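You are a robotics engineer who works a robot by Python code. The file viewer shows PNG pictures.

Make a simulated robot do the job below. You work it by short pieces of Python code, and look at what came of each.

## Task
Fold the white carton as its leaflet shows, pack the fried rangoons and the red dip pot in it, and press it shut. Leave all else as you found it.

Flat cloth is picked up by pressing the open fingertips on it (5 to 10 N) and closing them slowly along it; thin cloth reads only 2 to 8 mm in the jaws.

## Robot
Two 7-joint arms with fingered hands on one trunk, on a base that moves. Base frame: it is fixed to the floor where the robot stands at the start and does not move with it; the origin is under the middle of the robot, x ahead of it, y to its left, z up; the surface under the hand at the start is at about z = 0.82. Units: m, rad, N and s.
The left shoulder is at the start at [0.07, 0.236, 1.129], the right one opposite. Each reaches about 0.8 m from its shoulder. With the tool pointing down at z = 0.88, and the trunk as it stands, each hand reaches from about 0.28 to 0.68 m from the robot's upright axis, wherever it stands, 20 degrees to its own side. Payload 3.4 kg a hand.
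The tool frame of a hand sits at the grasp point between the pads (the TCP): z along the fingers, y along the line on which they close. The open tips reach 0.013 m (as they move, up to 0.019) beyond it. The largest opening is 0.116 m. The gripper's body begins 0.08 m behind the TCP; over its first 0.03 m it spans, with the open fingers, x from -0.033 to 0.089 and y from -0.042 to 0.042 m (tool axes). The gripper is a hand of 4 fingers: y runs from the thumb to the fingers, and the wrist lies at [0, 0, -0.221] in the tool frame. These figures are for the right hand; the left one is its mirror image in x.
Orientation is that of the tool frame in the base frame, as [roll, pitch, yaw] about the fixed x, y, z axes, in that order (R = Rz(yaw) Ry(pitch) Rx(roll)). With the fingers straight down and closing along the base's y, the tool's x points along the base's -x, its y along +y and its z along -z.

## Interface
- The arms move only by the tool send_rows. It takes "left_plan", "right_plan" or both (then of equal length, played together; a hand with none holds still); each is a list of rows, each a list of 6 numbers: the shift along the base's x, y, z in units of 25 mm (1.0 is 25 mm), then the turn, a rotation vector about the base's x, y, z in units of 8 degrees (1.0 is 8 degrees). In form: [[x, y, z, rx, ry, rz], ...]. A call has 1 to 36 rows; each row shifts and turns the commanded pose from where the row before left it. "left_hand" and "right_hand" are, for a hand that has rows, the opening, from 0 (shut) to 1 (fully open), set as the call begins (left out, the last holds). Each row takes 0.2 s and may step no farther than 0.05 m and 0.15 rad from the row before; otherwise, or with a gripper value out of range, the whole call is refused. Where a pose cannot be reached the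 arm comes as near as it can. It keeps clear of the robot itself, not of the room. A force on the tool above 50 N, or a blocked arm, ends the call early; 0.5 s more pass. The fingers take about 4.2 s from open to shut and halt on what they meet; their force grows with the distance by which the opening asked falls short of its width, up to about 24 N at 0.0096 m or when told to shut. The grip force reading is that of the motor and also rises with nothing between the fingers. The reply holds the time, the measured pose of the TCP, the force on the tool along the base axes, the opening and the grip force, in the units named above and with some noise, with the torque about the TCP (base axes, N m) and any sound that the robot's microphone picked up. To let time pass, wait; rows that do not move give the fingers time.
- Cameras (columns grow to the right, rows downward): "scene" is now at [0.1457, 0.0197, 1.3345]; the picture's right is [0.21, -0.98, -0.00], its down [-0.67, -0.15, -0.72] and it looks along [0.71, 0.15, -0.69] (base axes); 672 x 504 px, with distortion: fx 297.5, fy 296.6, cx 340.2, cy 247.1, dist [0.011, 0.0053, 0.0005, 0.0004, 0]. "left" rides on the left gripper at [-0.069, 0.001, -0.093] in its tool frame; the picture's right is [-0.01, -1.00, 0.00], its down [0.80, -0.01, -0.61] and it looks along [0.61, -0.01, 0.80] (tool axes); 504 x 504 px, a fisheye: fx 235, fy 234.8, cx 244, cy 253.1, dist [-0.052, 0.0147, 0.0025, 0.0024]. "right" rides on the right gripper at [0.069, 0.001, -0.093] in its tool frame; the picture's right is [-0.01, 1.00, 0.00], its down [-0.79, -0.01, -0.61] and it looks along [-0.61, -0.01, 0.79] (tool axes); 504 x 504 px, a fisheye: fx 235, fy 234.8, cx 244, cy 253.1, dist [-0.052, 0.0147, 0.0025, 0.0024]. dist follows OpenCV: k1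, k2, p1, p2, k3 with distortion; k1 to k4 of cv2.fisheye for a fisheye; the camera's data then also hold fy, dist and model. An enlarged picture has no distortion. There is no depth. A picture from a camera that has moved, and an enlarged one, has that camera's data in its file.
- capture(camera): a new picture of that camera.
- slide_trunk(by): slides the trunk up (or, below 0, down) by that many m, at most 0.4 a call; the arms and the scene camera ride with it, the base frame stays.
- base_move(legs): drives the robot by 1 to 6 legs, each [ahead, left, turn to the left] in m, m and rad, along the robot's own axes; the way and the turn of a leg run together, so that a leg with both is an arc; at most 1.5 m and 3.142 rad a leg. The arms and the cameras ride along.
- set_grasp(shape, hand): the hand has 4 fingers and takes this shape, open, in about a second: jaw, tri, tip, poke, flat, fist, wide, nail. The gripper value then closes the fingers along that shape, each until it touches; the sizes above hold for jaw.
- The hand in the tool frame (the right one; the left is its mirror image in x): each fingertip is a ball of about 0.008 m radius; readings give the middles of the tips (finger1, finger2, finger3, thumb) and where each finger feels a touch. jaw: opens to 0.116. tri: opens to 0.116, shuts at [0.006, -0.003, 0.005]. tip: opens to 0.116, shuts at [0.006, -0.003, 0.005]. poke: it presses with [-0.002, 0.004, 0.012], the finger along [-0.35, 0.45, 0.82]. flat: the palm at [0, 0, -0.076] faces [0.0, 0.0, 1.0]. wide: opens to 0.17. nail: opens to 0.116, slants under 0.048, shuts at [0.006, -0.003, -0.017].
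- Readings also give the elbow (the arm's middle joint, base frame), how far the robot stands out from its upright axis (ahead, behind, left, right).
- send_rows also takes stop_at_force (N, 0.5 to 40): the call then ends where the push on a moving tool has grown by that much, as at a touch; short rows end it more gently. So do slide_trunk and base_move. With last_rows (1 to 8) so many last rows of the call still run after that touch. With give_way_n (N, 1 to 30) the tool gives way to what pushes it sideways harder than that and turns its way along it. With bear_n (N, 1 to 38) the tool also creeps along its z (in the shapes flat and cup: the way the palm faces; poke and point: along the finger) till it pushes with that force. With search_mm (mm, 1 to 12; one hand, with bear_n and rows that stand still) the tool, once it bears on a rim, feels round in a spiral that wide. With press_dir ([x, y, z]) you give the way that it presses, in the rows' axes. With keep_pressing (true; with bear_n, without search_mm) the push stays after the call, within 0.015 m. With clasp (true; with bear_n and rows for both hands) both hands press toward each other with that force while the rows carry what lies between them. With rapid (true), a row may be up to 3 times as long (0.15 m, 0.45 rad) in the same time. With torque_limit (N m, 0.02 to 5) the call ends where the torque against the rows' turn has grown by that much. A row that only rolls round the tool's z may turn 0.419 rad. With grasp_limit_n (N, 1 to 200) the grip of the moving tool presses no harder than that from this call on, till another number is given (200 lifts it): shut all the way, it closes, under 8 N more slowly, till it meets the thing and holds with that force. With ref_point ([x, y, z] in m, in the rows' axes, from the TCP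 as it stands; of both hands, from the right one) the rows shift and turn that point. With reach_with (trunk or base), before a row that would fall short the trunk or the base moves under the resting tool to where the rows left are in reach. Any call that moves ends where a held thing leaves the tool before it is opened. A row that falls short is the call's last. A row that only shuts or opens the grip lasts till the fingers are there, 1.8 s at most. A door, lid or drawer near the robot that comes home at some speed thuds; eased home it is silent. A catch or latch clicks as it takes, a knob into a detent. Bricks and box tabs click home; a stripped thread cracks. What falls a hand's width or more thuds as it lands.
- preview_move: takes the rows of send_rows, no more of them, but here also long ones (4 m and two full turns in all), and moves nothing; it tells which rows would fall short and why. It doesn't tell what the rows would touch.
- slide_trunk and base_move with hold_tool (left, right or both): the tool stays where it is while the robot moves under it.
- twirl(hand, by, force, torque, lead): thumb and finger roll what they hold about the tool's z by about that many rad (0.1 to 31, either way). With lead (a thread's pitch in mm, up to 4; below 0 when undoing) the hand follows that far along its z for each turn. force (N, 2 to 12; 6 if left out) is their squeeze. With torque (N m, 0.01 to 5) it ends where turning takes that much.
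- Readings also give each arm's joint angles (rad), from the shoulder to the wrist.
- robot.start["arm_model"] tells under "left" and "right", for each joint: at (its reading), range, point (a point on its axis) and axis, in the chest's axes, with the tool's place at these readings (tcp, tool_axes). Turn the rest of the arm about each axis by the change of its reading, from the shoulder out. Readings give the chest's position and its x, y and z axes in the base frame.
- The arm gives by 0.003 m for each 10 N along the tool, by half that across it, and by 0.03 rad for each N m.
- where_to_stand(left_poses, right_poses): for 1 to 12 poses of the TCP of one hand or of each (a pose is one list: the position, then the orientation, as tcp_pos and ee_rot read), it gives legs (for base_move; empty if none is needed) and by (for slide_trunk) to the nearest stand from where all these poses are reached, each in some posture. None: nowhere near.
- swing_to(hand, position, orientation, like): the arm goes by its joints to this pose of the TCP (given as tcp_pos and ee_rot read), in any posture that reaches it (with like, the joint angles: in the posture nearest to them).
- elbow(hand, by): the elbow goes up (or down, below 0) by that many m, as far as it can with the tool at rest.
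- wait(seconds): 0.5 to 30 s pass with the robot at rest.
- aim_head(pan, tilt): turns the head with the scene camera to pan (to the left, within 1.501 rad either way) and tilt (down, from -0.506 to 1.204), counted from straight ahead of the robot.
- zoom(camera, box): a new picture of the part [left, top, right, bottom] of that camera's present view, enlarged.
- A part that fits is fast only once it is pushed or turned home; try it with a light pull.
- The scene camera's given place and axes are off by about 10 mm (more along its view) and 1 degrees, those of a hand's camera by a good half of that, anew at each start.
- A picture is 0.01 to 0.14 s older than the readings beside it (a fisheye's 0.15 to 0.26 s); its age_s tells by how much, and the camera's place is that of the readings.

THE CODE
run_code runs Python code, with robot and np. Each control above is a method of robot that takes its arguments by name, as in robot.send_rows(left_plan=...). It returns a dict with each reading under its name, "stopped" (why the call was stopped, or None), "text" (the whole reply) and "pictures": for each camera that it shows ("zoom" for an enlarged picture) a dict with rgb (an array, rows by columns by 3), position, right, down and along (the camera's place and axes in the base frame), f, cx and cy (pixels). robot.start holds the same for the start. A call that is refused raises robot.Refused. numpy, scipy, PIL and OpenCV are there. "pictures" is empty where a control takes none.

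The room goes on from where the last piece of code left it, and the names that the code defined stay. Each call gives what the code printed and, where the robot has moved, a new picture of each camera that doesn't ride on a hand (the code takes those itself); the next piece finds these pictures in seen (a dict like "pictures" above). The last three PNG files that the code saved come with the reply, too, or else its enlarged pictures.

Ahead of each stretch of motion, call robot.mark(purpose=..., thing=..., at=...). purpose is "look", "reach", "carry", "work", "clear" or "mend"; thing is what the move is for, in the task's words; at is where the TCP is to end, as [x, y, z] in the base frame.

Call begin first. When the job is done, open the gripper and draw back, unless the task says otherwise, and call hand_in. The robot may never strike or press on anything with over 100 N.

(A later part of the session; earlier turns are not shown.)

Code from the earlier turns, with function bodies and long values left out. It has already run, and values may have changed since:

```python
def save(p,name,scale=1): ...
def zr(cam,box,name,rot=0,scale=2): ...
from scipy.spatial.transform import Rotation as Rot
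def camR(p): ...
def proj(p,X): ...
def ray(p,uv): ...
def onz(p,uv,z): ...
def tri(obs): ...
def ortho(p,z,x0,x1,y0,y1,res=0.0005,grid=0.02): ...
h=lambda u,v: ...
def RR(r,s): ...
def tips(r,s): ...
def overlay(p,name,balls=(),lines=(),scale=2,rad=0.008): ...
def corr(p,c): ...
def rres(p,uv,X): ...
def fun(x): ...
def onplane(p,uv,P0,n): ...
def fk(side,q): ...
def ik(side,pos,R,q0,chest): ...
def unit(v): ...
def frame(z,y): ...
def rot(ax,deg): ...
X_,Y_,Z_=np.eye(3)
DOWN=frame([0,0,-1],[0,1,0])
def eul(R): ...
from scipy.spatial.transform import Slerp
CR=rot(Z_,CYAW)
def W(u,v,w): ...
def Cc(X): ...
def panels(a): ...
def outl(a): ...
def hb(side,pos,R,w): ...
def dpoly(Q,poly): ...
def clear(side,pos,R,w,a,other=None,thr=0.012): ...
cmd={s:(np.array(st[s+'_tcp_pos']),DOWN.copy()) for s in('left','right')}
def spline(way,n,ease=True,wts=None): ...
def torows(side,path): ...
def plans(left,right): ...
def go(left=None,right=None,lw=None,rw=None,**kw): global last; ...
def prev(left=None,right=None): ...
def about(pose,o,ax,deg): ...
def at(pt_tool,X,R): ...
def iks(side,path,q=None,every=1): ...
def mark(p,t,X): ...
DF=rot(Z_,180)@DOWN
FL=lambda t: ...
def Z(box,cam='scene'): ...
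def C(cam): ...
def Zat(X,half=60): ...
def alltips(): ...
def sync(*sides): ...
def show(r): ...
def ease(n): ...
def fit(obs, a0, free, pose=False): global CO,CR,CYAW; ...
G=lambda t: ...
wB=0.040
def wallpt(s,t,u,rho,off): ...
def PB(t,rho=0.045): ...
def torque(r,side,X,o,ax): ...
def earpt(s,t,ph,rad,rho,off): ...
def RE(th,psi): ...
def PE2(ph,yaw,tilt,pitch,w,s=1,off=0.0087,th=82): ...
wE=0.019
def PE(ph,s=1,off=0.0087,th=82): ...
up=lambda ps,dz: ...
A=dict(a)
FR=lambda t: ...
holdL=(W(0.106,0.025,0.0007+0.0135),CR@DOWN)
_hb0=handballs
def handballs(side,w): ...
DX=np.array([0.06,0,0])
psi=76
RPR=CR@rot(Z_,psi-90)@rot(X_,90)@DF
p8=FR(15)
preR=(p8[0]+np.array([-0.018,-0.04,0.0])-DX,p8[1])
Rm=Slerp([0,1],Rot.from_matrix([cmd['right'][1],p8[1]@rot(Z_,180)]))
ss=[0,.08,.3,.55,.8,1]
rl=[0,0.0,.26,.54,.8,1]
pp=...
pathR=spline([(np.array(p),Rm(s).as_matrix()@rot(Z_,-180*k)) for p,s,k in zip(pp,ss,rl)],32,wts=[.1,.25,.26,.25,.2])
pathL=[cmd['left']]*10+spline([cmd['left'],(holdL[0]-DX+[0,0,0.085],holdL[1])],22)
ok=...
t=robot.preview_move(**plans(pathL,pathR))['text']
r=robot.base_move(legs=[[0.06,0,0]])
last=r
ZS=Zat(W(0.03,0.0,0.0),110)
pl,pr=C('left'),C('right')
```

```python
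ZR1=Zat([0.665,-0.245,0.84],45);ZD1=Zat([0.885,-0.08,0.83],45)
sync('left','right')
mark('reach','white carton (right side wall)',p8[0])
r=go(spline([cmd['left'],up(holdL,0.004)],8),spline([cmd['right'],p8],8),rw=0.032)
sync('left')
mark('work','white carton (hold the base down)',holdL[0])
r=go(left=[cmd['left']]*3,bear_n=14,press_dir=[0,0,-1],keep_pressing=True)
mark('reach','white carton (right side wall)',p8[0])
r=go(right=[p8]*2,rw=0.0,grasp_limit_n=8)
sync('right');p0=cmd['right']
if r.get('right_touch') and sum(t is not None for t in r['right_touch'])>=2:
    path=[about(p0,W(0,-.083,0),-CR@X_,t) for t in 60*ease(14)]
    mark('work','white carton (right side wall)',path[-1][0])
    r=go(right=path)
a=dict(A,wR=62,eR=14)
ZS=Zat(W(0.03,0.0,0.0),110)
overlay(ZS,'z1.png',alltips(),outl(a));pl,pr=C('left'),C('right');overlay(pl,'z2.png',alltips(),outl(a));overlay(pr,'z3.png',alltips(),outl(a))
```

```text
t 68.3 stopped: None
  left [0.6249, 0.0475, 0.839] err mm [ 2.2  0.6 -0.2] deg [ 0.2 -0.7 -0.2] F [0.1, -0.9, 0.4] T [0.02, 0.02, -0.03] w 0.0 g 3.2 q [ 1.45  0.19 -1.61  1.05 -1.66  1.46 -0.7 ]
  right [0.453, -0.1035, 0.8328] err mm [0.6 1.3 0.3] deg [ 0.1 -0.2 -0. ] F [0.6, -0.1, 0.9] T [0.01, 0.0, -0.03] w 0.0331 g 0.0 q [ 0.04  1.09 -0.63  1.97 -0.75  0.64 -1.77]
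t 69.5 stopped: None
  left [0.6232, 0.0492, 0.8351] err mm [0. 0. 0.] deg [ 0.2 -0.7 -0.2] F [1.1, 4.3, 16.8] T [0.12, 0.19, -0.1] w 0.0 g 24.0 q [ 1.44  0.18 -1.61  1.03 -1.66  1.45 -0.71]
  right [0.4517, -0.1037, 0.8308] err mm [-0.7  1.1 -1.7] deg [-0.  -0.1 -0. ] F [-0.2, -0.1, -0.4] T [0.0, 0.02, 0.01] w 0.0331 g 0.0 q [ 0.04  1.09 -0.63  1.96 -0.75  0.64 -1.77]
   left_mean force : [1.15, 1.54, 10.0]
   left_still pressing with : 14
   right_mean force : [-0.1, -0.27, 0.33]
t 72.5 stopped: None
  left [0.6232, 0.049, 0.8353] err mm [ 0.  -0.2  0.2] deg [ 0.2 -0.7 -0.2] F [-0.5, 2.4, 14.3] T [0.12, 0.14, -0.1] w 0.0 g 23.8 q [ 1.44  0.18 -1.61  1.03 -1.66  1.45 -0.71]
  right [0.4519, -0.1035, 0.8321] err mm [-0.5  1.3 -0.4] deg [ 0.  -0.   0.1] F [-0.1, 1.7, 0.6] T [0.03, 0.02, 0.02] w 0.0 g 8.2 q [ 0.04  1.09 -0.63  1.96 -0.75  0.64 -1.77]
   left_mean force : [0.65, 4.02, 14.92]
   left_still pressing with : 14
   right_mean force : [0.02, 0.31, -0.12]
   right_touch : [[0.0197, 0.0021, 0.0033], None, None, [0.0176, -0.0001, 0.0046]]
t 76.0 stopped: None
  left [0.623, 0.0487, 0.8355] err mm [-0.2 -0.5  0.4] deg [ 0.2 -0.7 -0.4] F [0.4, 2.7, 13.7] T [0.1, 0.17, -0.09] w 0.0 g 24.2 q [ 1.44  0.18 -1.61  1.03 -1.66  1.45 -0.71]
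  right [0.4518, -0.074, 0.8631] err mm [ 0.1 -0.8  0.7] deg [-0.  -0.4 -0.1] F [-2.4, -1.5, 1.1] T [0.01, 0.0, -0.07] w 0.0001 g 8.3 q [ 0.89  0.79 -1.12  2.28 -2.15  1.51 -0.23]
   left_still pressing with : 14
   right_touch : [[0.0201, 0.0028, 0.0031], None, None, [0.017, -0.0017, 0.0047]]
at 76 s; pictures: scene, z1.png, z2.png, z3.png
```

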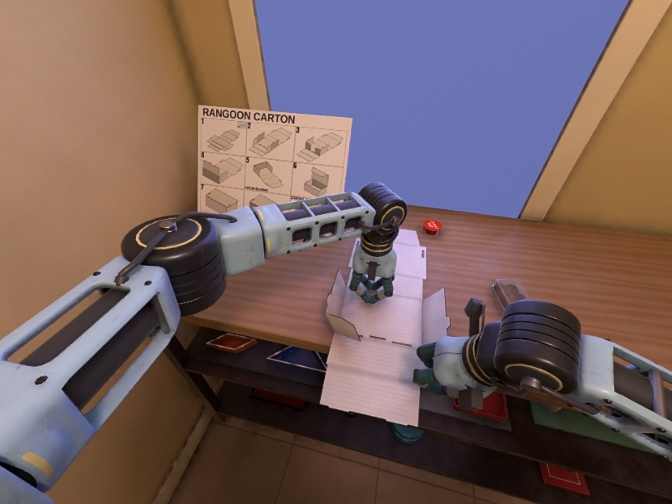

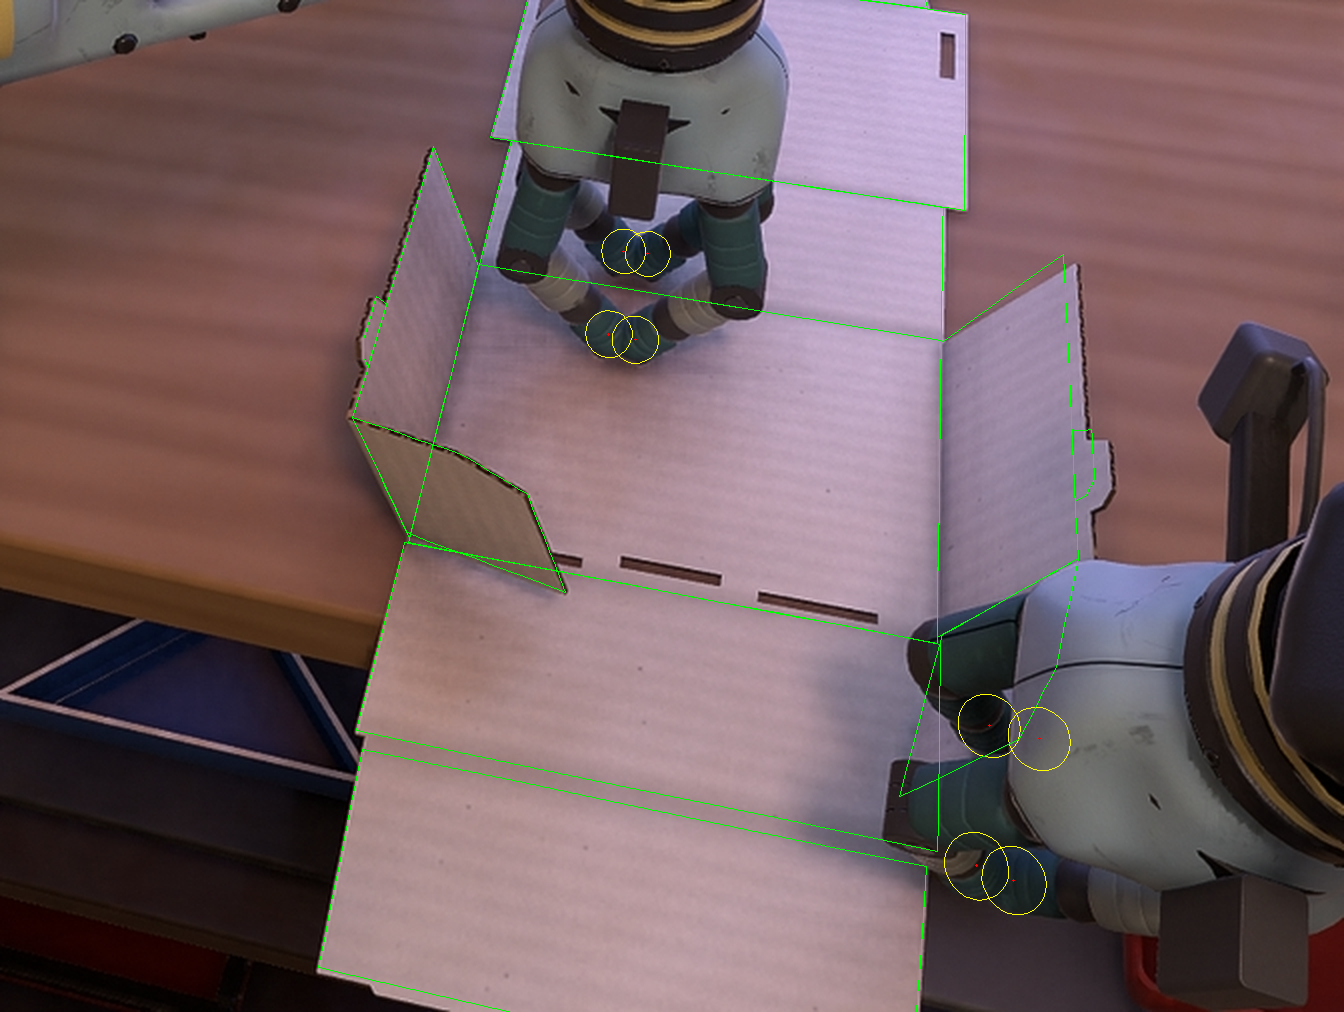

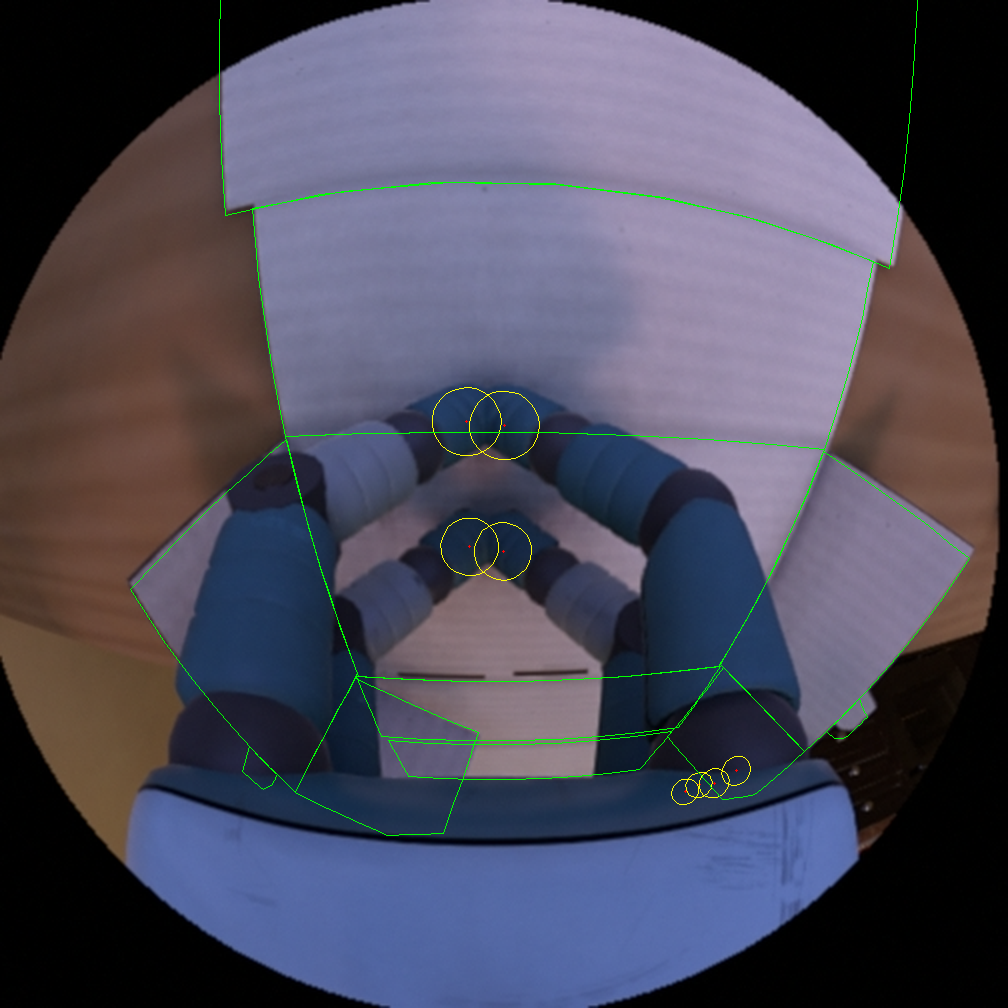

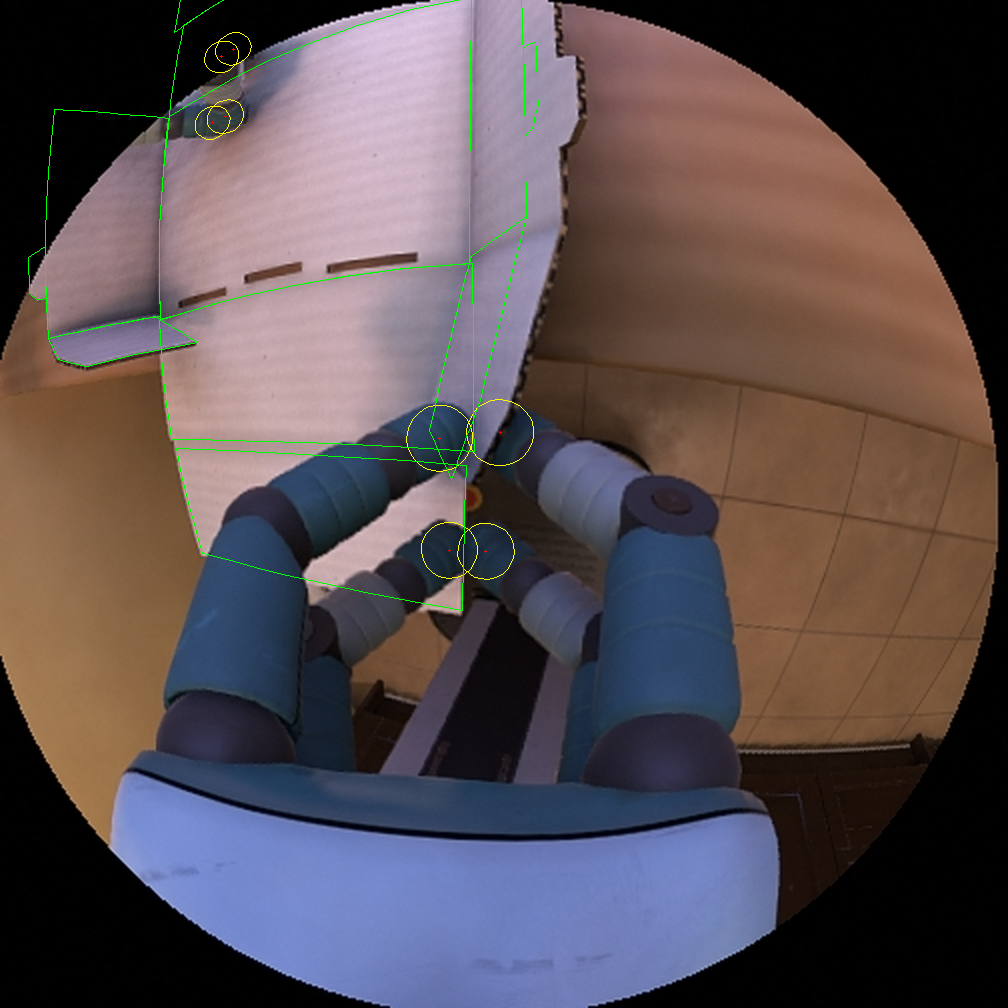

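```python
oL=hb('left',*cmd['left'],0)
RBr=CR@rot(X_,18)@DF
def PBr(t,rho=0.045,u=0.016,R=RBr): return at([.019,.008+wB/2,.005],wallpt(-1,t,u,rho,0.009),R)
sync('right')
Rs=Slerp([0,1],Rot.from_matrix([cmd['right'][1],RBr]))
p1=spline([cmd['right'],PBr(46,.046,-0.025,Rs(.5).as_matrix()),PBr(44,.046,0.004,Rs(.9).as_matrix()),PBr(54)],9,ease=False)
p2=spline([PBr(t) for t in (54,70,90,105,120,133,145)],16,ease=False)
for t in (54,90,120,145): print(t,clear('right',*PBr(t),wB,dict(A,wR=t),oL,thr=0.015))
mark('work','white carton (crease the right side wall)',p2[-1][0])
r=go(right=p1+p2,rw=wB,stop_at_force=7)
a=dict(A,wR=140,eR=0)
ZS=Zat(W(0.03,0.0,0.0),110)
overlay(ZS,'z1.png',alltips(),outl(a));pr=C('right');overlay(pr,'z3.png',alltips(),outl(a))
```

```text
54 {'wR': 0, 'tR': 2, 'eR': 0, 'hand': 62}
90 {'wR': 0, 'tR': 9, 'eR': 0, 'hand': 49}
120 {'wR': 0, 'tR': 11, 'eR': 0, 'hand': 34}
145 {'wR': 0, 'tR': 11, 'eR': 0, 'hand': 24}
t 82.8 stopped: stopped in row 25 (right hand): the force on the tool changed by as much as was asked; the commanded pose now lies on the row's line, as far along as the tool got
  left [0.6248, 0.0477, 0.8346] err mm [ 1.6 -1.5 -0.5] deg [ 0.2 -0.8 -0.2] F [0.6, 1.1, 13.4] T [0.06, 0.12, 0.01] w 0.0 g 24.3 q [ 1.44  0.18 -1.61  1.04 -1.66  1.44 -0.7 ]
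  right [0.5145, -0.0088, 0.8706] err mm [0. 0. 0.] deg [0. 0. 0.] F [-0.4, -1.4, 1.6] T [-0.04, -0.04, 0.01] w 0.0402 g 0.1 q [ 1.05  0.44 -1.11  1.73 -1.88  1.56 -0.44]
   left_still pressing with : 14
   right_touch : [[0.0197, 0.0272, 0.0125], [-0.0189, 0.0287, 0.0132], None, None]
   stopped in row 25 (right hand) : the force on the tool changed by as much as was asked; the commanded pose now lies on the row's line, as far along as the tool got
at 83 s; pictures: scene, z1.png, z3.png
```

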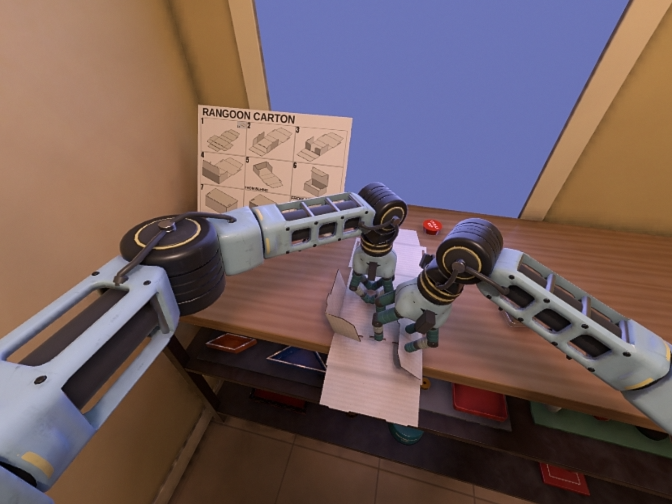

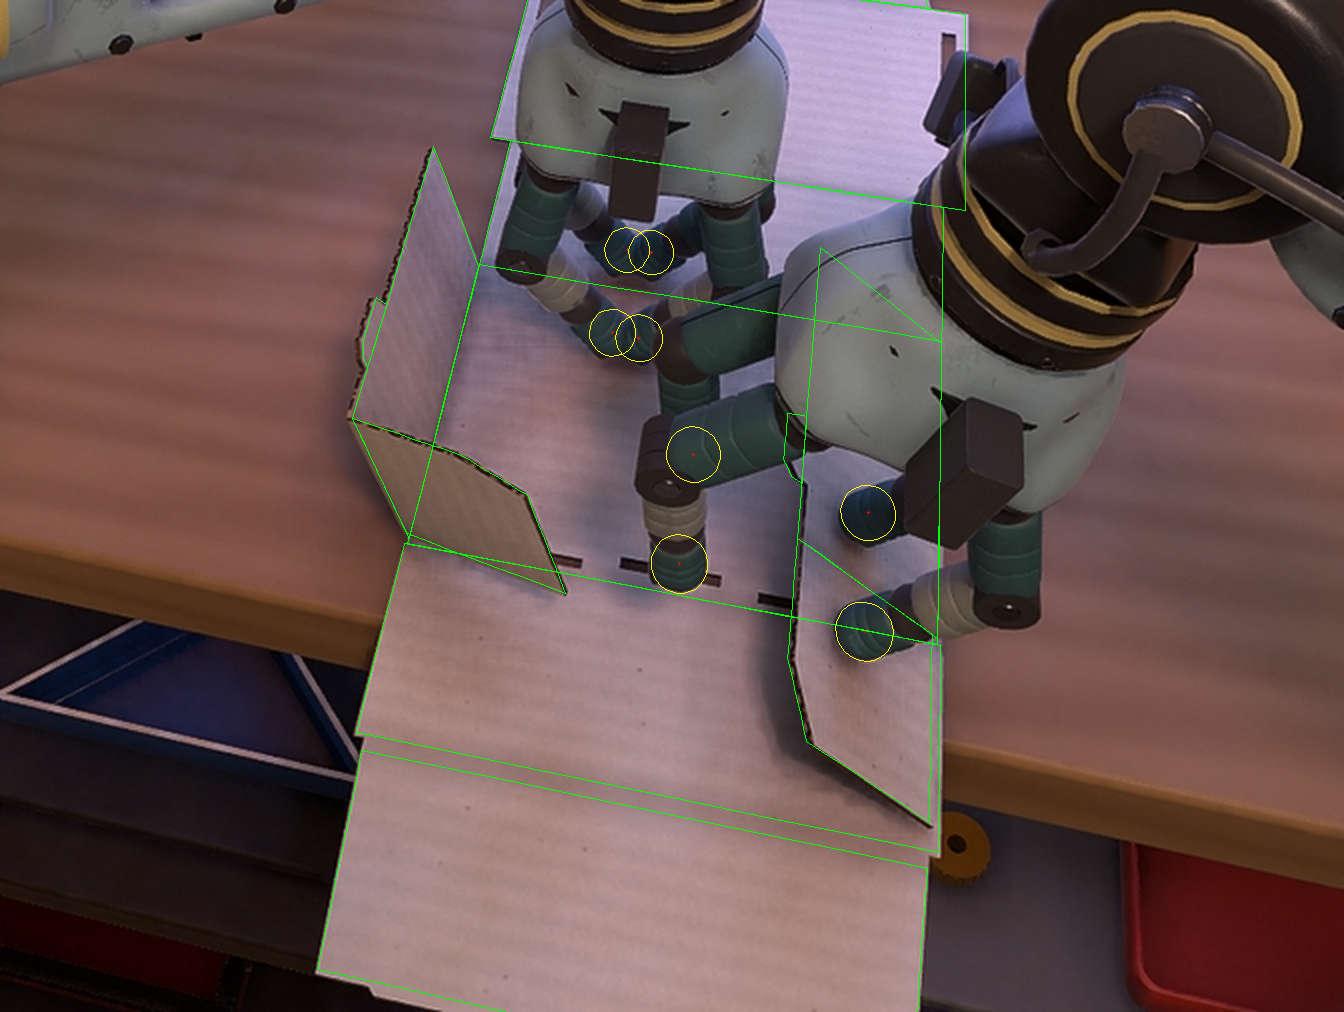

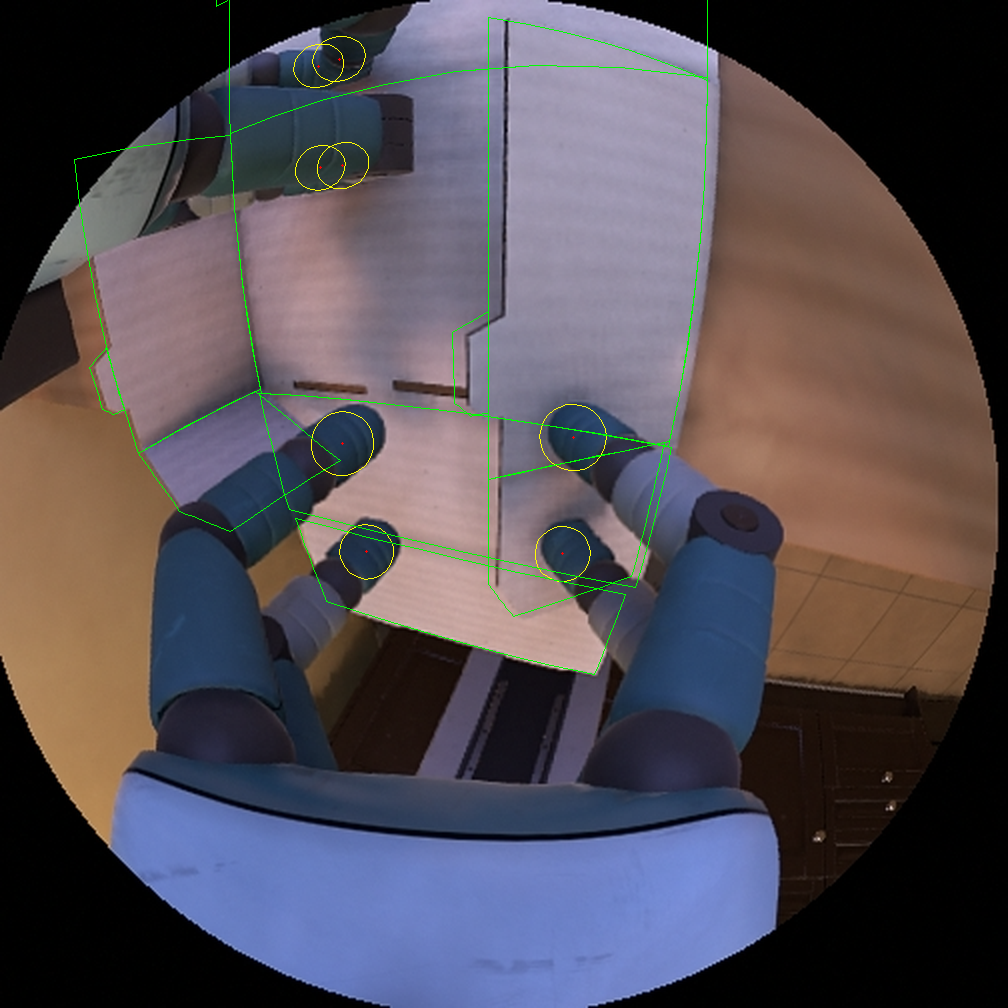

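```python
def PEr(ph,off=0.0087,th=82,w=wE,rho=None):
    R=CR@rot(X_,np.interp(ph,[0,90],[12,16]))@rot(Y_,-np.interp(ph,[0,60,146],[0,4,20]))@rot(Z_,-np.interp(ph,[0,90,146],[0,58,82]))@DF
    return at([.019,.008+w/2,.005],earpt(-1,th,ph,np.interp(ph,[0,90,148],[.05,.040,.041]),rho or np.interp(ph,[0,90,148],[.02,.021,.015]),off),R)
oL=hb('left',np.array(last['left_tcp_pos']),cmd['left'][1],0)
for ph in (0,15,30,45,60,75,90,105,120,135,141): print(ph,clear('right',*PEr(ph),wE,dict(A,wR=82,eR=ph),oL,thr=0.02))
iks('right',[PEr(p) for p in range(0,142,10)],every=5)
```

```text
0 {'eR': 0, 'f': 12, 'r': 14, 'table': 17, 'hand': 90}
15 {'eR': 0, 'f': 12, 'r': 12, 'table': 18, 'hand': 88}
30 {'eR': 0, 'f': 13, 'r': 15, 'table': 18, 'hand': 83}
45 {'eR': 0, 'f': 15, 'r': 18, 'table': 17, 'hand': 67}
60 {'eR': 0, 'f': 16, 'table': 18, 'hand': 54}
75 {'eR': 0, 'f': 17, 'table': 19, 'hand': 42}
90 {'base': 18, 'eR': 0, 'f': 17, 'table': 19, 'hand': 31}
105 {'base': 16, 'eR': 0, 'f': 16, 'table': 18, 'hand': 23}
120 {'base': 14, 'wR': 19, 'eR': 0, 'f': 18, 'table': 16, 'hand': 15}
135 {'base': 12, 'wR': 13, 'eR': 0, 'table': 14, 'hand': 7}
141 {'base': 11, 'wR': 11, 'eR': 0, 'table': 13, 'hand': 6}
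0 0.0 [ 0.97  0.64 -1.15  2.03 -1.92  1.6  -0.33] elbow [ 0.33 -0.38  1.01]
5 0.0 [ 0.96  0.48 -1.11  1.91 -2.02  1.61  0.24] elbow [ 0.34 -0.34  0.99]
10 0.0 [ 0.93  0.41 -1.06  1.84 -2.18  1.56  0.71] elbow [ 0.35 -0.32  0.99]
14 0.0 [ 0.88  0.42 -1.03  1.82 -2.33  1.5   0.96] elbow [ 0.34 -0.33  0.98]
at 83 s; pictures: none, as the robot has not moved
```

```python
def PEr(ph,off=0.0087,th=82,w=wE,rho=None):
    R=CR@rot(X_,np.interp(ph,[0,90],[12,17]))@rot(Y_,-np.interp(ph,[0,60,146],[0,4,28]))@rot(Z_,-np.interp(ph,[0,90,146],[0,60,88]))@DF
    return at([.019,.008+w/2,.005],earpt(-1,th,ph,np.interp(ph,[0,90,148],[.05,.040,.041]),rho or np.interp(ph,[0,90,148],[.02,.021,.015]),off),R)
print([clear('right',*PEr(ph),wE,dict(A,wR=82,eR=ph),oL) for ph in (120,130,141)])
sync('right')
way=[cmd['right'],PBr(125),PBr(103),PBr(82,.046,0.008),PEr(0,0.014,77,0.028,0.036),PEr(0,0.012,77,0.028)]
way[4]=(way[4][0]+[0.018,0,0],way[4][1])
path=spline(way,13)
mark('reach','white carton (right ear)',path[-1][0])
r=go(right=path[:4]+path[4:],rw=0.034)
sync('right')
path=spline([cmd['right']]+[PEr(p) for p in np.linspace(16,141,10)],28)
mark('work','white carton (right ear)',path[-1][0])
r=go(right=path,rw=wE,stop_at_force=4)
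a=dict(A,wR=78,eR=140)
pr=C('right');overlay(pr,'z2.png',alltips(),outl(a))
if not r['stopped']:
    sync('right')
    path=spline([cmd['right'],PEr(122),PEr(102),PEr(82),up(PEr(64),0.015),(PEr(60)[0]+[-0.004,0,0.066],PEr(50)[1])],14)
    mark('clear','white carton (right ear)',path[-1][0])
    r=go(right=path)
    a=dict(A,wR=76,eR=71)
ZS=Zat(W(0.03,0.0,0.0),110)
overlay(ZS,'z1.png',alltips(),outl(a));pr=C('right');overlay(pr,'z3.png',alltips(),outl(a))
```

```text
[{'eR': 0, 'hand': 17}, {'eR': 0, 'hand': 13}, {'base': 11, 'eR': 0, 'hand': 10}]
t 85.8 stopped: None
  left [0.6248, 0.046, 0.8345] err mm [ 1.6 -3.2 -0.6] deg [ 0.1 -0.8 -0.1] F [-0.6, 0.0, 15.0] T [0.0, 0.14, 0.06] w 0.0 g 24.0 q [ 1.44  0.18 -1.61  1.04 -1.66  1.44 -0.7 ]
  right [0.4517, -0.0586, 0.844] err mm [ 1.4 -0.8 -3.3] deg [ 0.6  0.1 -0.3] F [-0.6, 0.2, -0.4] T [-0.01, -0.02, 0.03] w 0.0348 g 0.1 q [ 0.96  0.64 -1.15  2.04 -1.92  1.59 -0.32]
   left_still pressing with : 14
t 92.3 stopped: None
  left [0.6233, 0.0479, 0.8344] err mm [ 0.1 -1.3 -0.7] deg [ 0.  -0.7 -0.2] F [1.0, 0.4, 13.9] T [0.05, 0.14, -0.03] w 0.0 g 23.7 q [ 1.44  0.18 -1.61  1.04 -1.66  1.44 -0.71]
  right [0.5575, -0.014, 0.86] err mm [0.1 1.5 1.9] deg [ 0.4 -0.3  0.2] F [-0.1, 0.0, 0.7] T [0.01, 0.01, -0.02] w 0.0185 g 0.0 q [ 0.82  0.46 -1.04  1.94 -2.49  1.45  1.14]
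   left_still pressing with : 14
   right_touch : [[0.0244, 0.0124, 0.0073], None, None, None]
t 95.6 stopped: None
  left [0.6233, 0.0479, 0.8344] err mm [ 0.1 -1.3 -0.7] deg [ 0.  -0.7 -0.2] F [0.2, 1.4, 15.2] T [0.02, 0.19, 0.02] w 0.0 g 24.0 q [ 1.44  0.18 -1.61  1.04 -1.66  1.44 -0.71]
  right [0.4809, -0.0085, 0.9243] err mm [-1.3 -0.   0.9] deg [ 0.5  0.  -0.2] F [-0.5, -0.1, 0.6] T [0.0, -0.04, 0.0] w 0.019 g 0.0 q [ 1.07  0.44 -1.03  1.93 -1.9   1.73  0.31]
   left_still pressing with : 14
at 96 s; pictures: scene, z2.png, z1.png, z3.png
```

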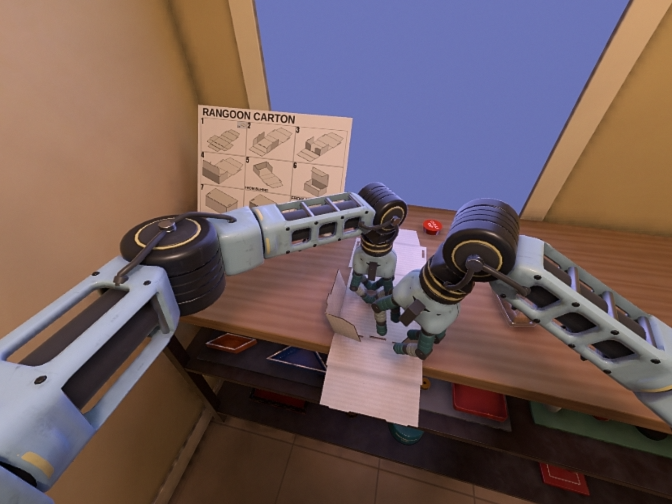

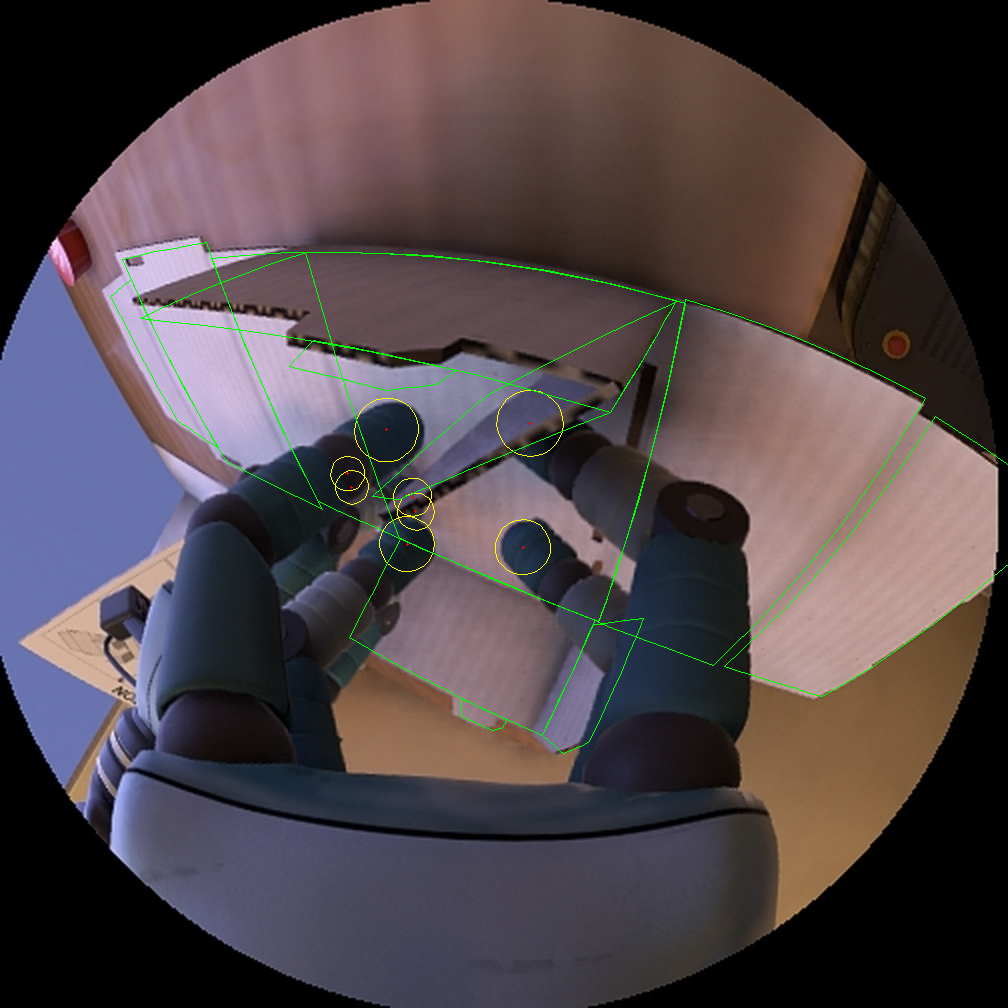

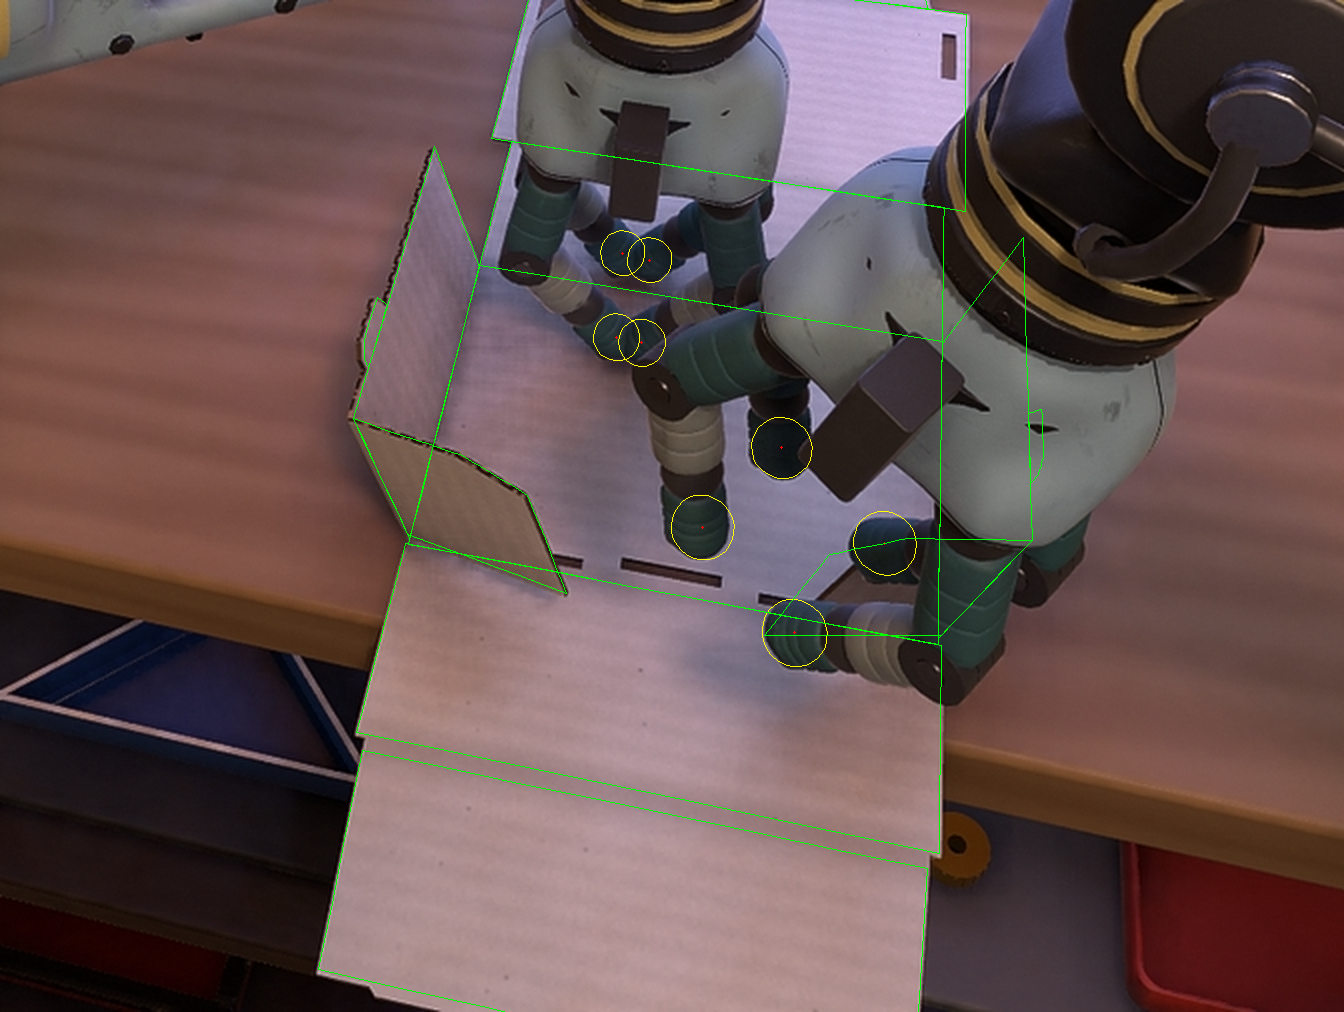

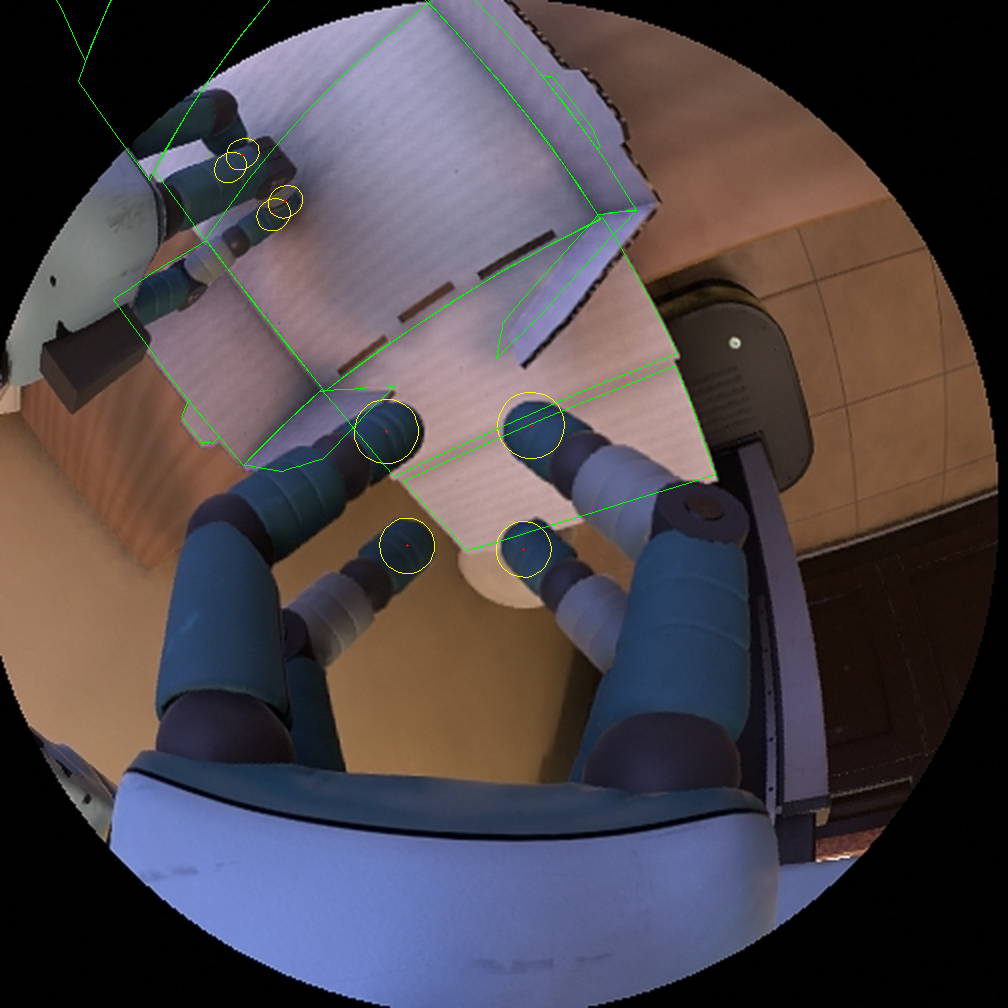

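```python
A=fit([(pr,(659,203),'wR',1),(pr,(523,366),'eR',3)],dict(A,wR=70,eR=66),['wR','eR'])
oL=hb('left',np.array(last['left_tcp_pos']),RR(last,'left'),0)
def flappt(f,r_,rho,off,v):
    d=lambda a:np.array([-np.cos(np.radians(a)),0,np.sin(np.radians(a))]);t=np.radians(f+r_)
    p=.064*d(f)+.005*d(f+r_/2)+rho*d(f+r_)+off*np.array([-np.sin(t),0,-np.cos(t)]);return W(p[0],v,p[2])
def RF(tau,pitch): return CR@rot(X_,tau)@rot(Y_,-pitch)@rot(Z_,-90)@DF
print(RF(0,0))
wF=0.044
KF=[(0,0,.043,-.064,60,0,-1),(20,0,.043,-.064,58,0,-1),(40,0,.045,-.062,53,3,-1),(60,0,.048,-.055,44,9,-1),(76,0,.051,-.043,34,15,-1),(86,4,.054,-.032,26,18,-1),
    (88,25,.048,-.058,18,21,1),(88,50,.046,-.052,13,24,1),(88,75,.043,-.048,10,25,1),(88,95,.040,-.046,9,25,1),(87,115,.041,-.044,8,24,1)]
wayF=[]
for f,r_,rho,v,tau,pit,b in KF:
    ps=at([b*.019,-(.008+wF/2),.005],flappt(f,r_,rho,.0087,v),RF(tau,pit));wayF.append(ps)
    aa=dict(A,f=f,r=r_) if f<80 else dict(wL=85,wR=85,eL=90,eR=90,f=f,r=r_)
    print(f,r_,clear('right',*ps,wF,aa,oL,thr=0.02),np.round(Cc(ps[0]+ps[1]@[0,.008+wF/2,.005]),3))
sync('right')
iks('right',[cmd['right']]+wayF);
```

```text
{'wL': 74.6, 'eL': 71.4, 'wR': 70.6, 'eR': 66.4} [0.5169 0.0213 0.821 ] 0.32 res [1.2 1. ]
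[[ 0.0056 -1.      0.    ]
 [-1.     -0.0056  0.    ]
 [ 0.      0.     -1.    ]]
0 0 {'r': -8, 'hand': 177} [-0.172 -0.074 -0.025]
20 0 {'r': -10, 'hand': 170} [-0.168 -0.074  0.014]
40 0 {'r': -9, 'hand': 161} [-0.153 -0.071  0.05 ]
60 0 {'r': -9, 'hand': 133} [-0.125 -0.062  0.077]
76 0 {'r': -6, 'hand': 101} [-0.095 -0.05   0.091]
86 4 {'r': -4, 'hand': 75} [-0.07  -0.041  0.098]
88 25 {'r': 0, 'hand': 51} [-0.047 -0.033  0.102]
88 50 {'r': 0, 'hand': 33} [-0.027 -0.028  0.086]
88 75 {'eR': 8, 'f': 4, 'r': 0, 'hand': 24} [-0.015 -0.025  0.067]
88 95 {'eR': 6, 'f': 2, 'r': 0, 'hand': 20} [-0.013 -0.023  0.052]
87 115 {'eR': 6, 'f': 2, 'r': 0, 'hand': 18} [-0.013 -0.022  0.038]
0 0.0001 [ 1.08  0.43 -1.03  1.91 -1.9   1.73  0.3 ] elbow [ 0.36 -0.33  1.02]
1 0.0001 [ 0.02  0.97 -0.64  2.12 -1.44  0.83  0.36] elbow [ 0.16 -0.45  0.96]
2 0.0001 [ 0.09  1.03 -0.61  2.23 -1.47  0.87  0.53] elbow [ 0.17 -0.46  0.98]
3 0.0 [ 0.23  1.04 -0.61  2.32 -1.6   0.93  0.8 ] elbow [ 0.19 -0.46  0.99]
4 0.0001 [ 0.45  0.94 -0.67  2.38 -1.84  1.13  1.12] elbow [ 0.23 -0.45  0.98]
5 0.0 [ 0.68  0.77 -0.79  2.35 -2.04  1.38  1.3 ] elbow [ 0.28 -0.41  0.98]
6 0.0001 [ 0.84  0.63 -0.89  2.25 -2.13  1.55  1.35] elbow [ 0.32 -0.38  0.99]
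7 0.0001 [ 0.97  0.5  -0.98  2.14 -2.21  1.67  1.36] elbow [ 0.34 -0.35  1.  ]
8 0.0 [ 1.01  0.44 -1.07  2.06 -2.31  1.69  1.35] elbow [ 0.35 -0.33  1.01]
9 0.0 [ 1.02  0.41 -1.13  1.99 -2.37  1.68  1.33] elbow [ 0.36 -0.32  1.  ]
10 0.0 [ 1.01  0.4  -1.16  1.96 -2.4   1.65  1.33] elbow [ 0.36 -0.32  1.  ]
11 0.0 [ 1.    0.39 -1.18  1.93 -2.41  1.64  1.32] elbow [ 0.36 -0.31  1.  ]
at 96 s; pictures: none, as the robot has not moved
```

```python
ib=[-.019,-(.008+wF/2),.005]
Rs=Slerp([0,1],Rot.from_matrix([cmd['right'][1],RF(60,0)]))
way=[cmd['right'],at(ib,W(-0.085,-0.085,0.055),Rs(.6).as_matrix()),at(ib,W(-0.110,-0.104,0.0),Rs(.95).as_matrix()),at(ib,W(-0.112,-0.088,-0.018),RF(60,0)),at(ib,W(-0.112,-0.066,-0.021),RF(60,0))]
p1=spline(way,14)
print([clear('right',*ps,wF,A,oL) for ps in p1])
print(np.abs(np.linalg.norm(np.array(torows('right',p1))[:,3:],axis=1)).max()*np.radians(8))
mark('reach','white carton (front wall)',p1[-1][0])
r=go(right=p1,rw=wF)
sync('right')
p2=spline([cmd['right']]+wayF[:6],24)
mark('work','white carton (front wall)',p2[-1][0])
r=go(right=p2,stop_at_force=6)
a=dict(A,f=88,r=6,eL=90,eR=90)
ZS=Zat(W(0.03,0.0,0.04),110)
overlay(ZS,'z1.png',alltips(),outl(a));pl,pr=C('left'),C('right');overlay(pl,'z2.png',alltips(),outl(a));overlay(pr,'z3.png',alltips(),outl(a))
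```

```text
[{'hand': 59}, {'hand': 71}, {'eR': 9, 'hand': 84}, {'eR': 12, 'hand': 101}, {'hand': 120}, {'hand': 138}, {'hand': 151}, {'hand': 163}, {'hand': 174}, {'hand': 185}, {'hand': 194}, {'r': 12, 'hand': 193}, {'r': 8, 'hand': 187}, {'r': 1, 'hand': 181}]
0.12779912045581637
t 99.1 stopped: None
  left [0.6232, 0.0478, 0.8344] err mm [ 0.  -1.4 -0.7] deg [ 0.2 -0.7 -0.2] F [1.4, 2.1, 15.5] T [0.06, 0.16, -0.01] w 0.0 g 23.9 q [ 1.44  0.18 -1.61  1.03 -1.66  1.44 -0.71]
  right [0.3747, -0.0605, 0.7859] err mm [-0.6 -1.1 -0.1] deg [ 0.2  0.  -0.3] F [0.5, -0.2, 0.4] T [0.02, -0.02, -0.01] w 0.0434 g 0.0 q [ 0.02  0.98 -0.67  2.1  -1.42  0.8   0.31]
   left_still pressing with : 14
t 107.4 stopped: None
  left [0.6232, 0.0477, 0.8344] err mm [ 0.  -1.5 -0.7] deg [ 0.2 -0.7 -0.2] F [0.9, 0.4, 14.6] T [0.0, 0.17, -0.03] w 0.0 g 24.2 q [ 1.44  0.18 -1.61  1.03 -1.66  1.44 -0.71]
  right [0.4742, -0.026, 0.9292] err mm [ 0.5  0.1 -2.3] deg [ 0.2 -0.1 -0.2] F [-1.0, -0.6, 0.6] T [0.02, 0.0, -0.04] w 0.0438 g 0.0 q [ 0.84  0.63 -0.9   2.26 -2.15  1.54  1.36]
   left_still pressing with : 14
   right_touch : [None, None, None, [0.0193, -0.0463, -0.0094]]
at 107 s; pictures: scene, z1.png, z2.png, z3.png
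```

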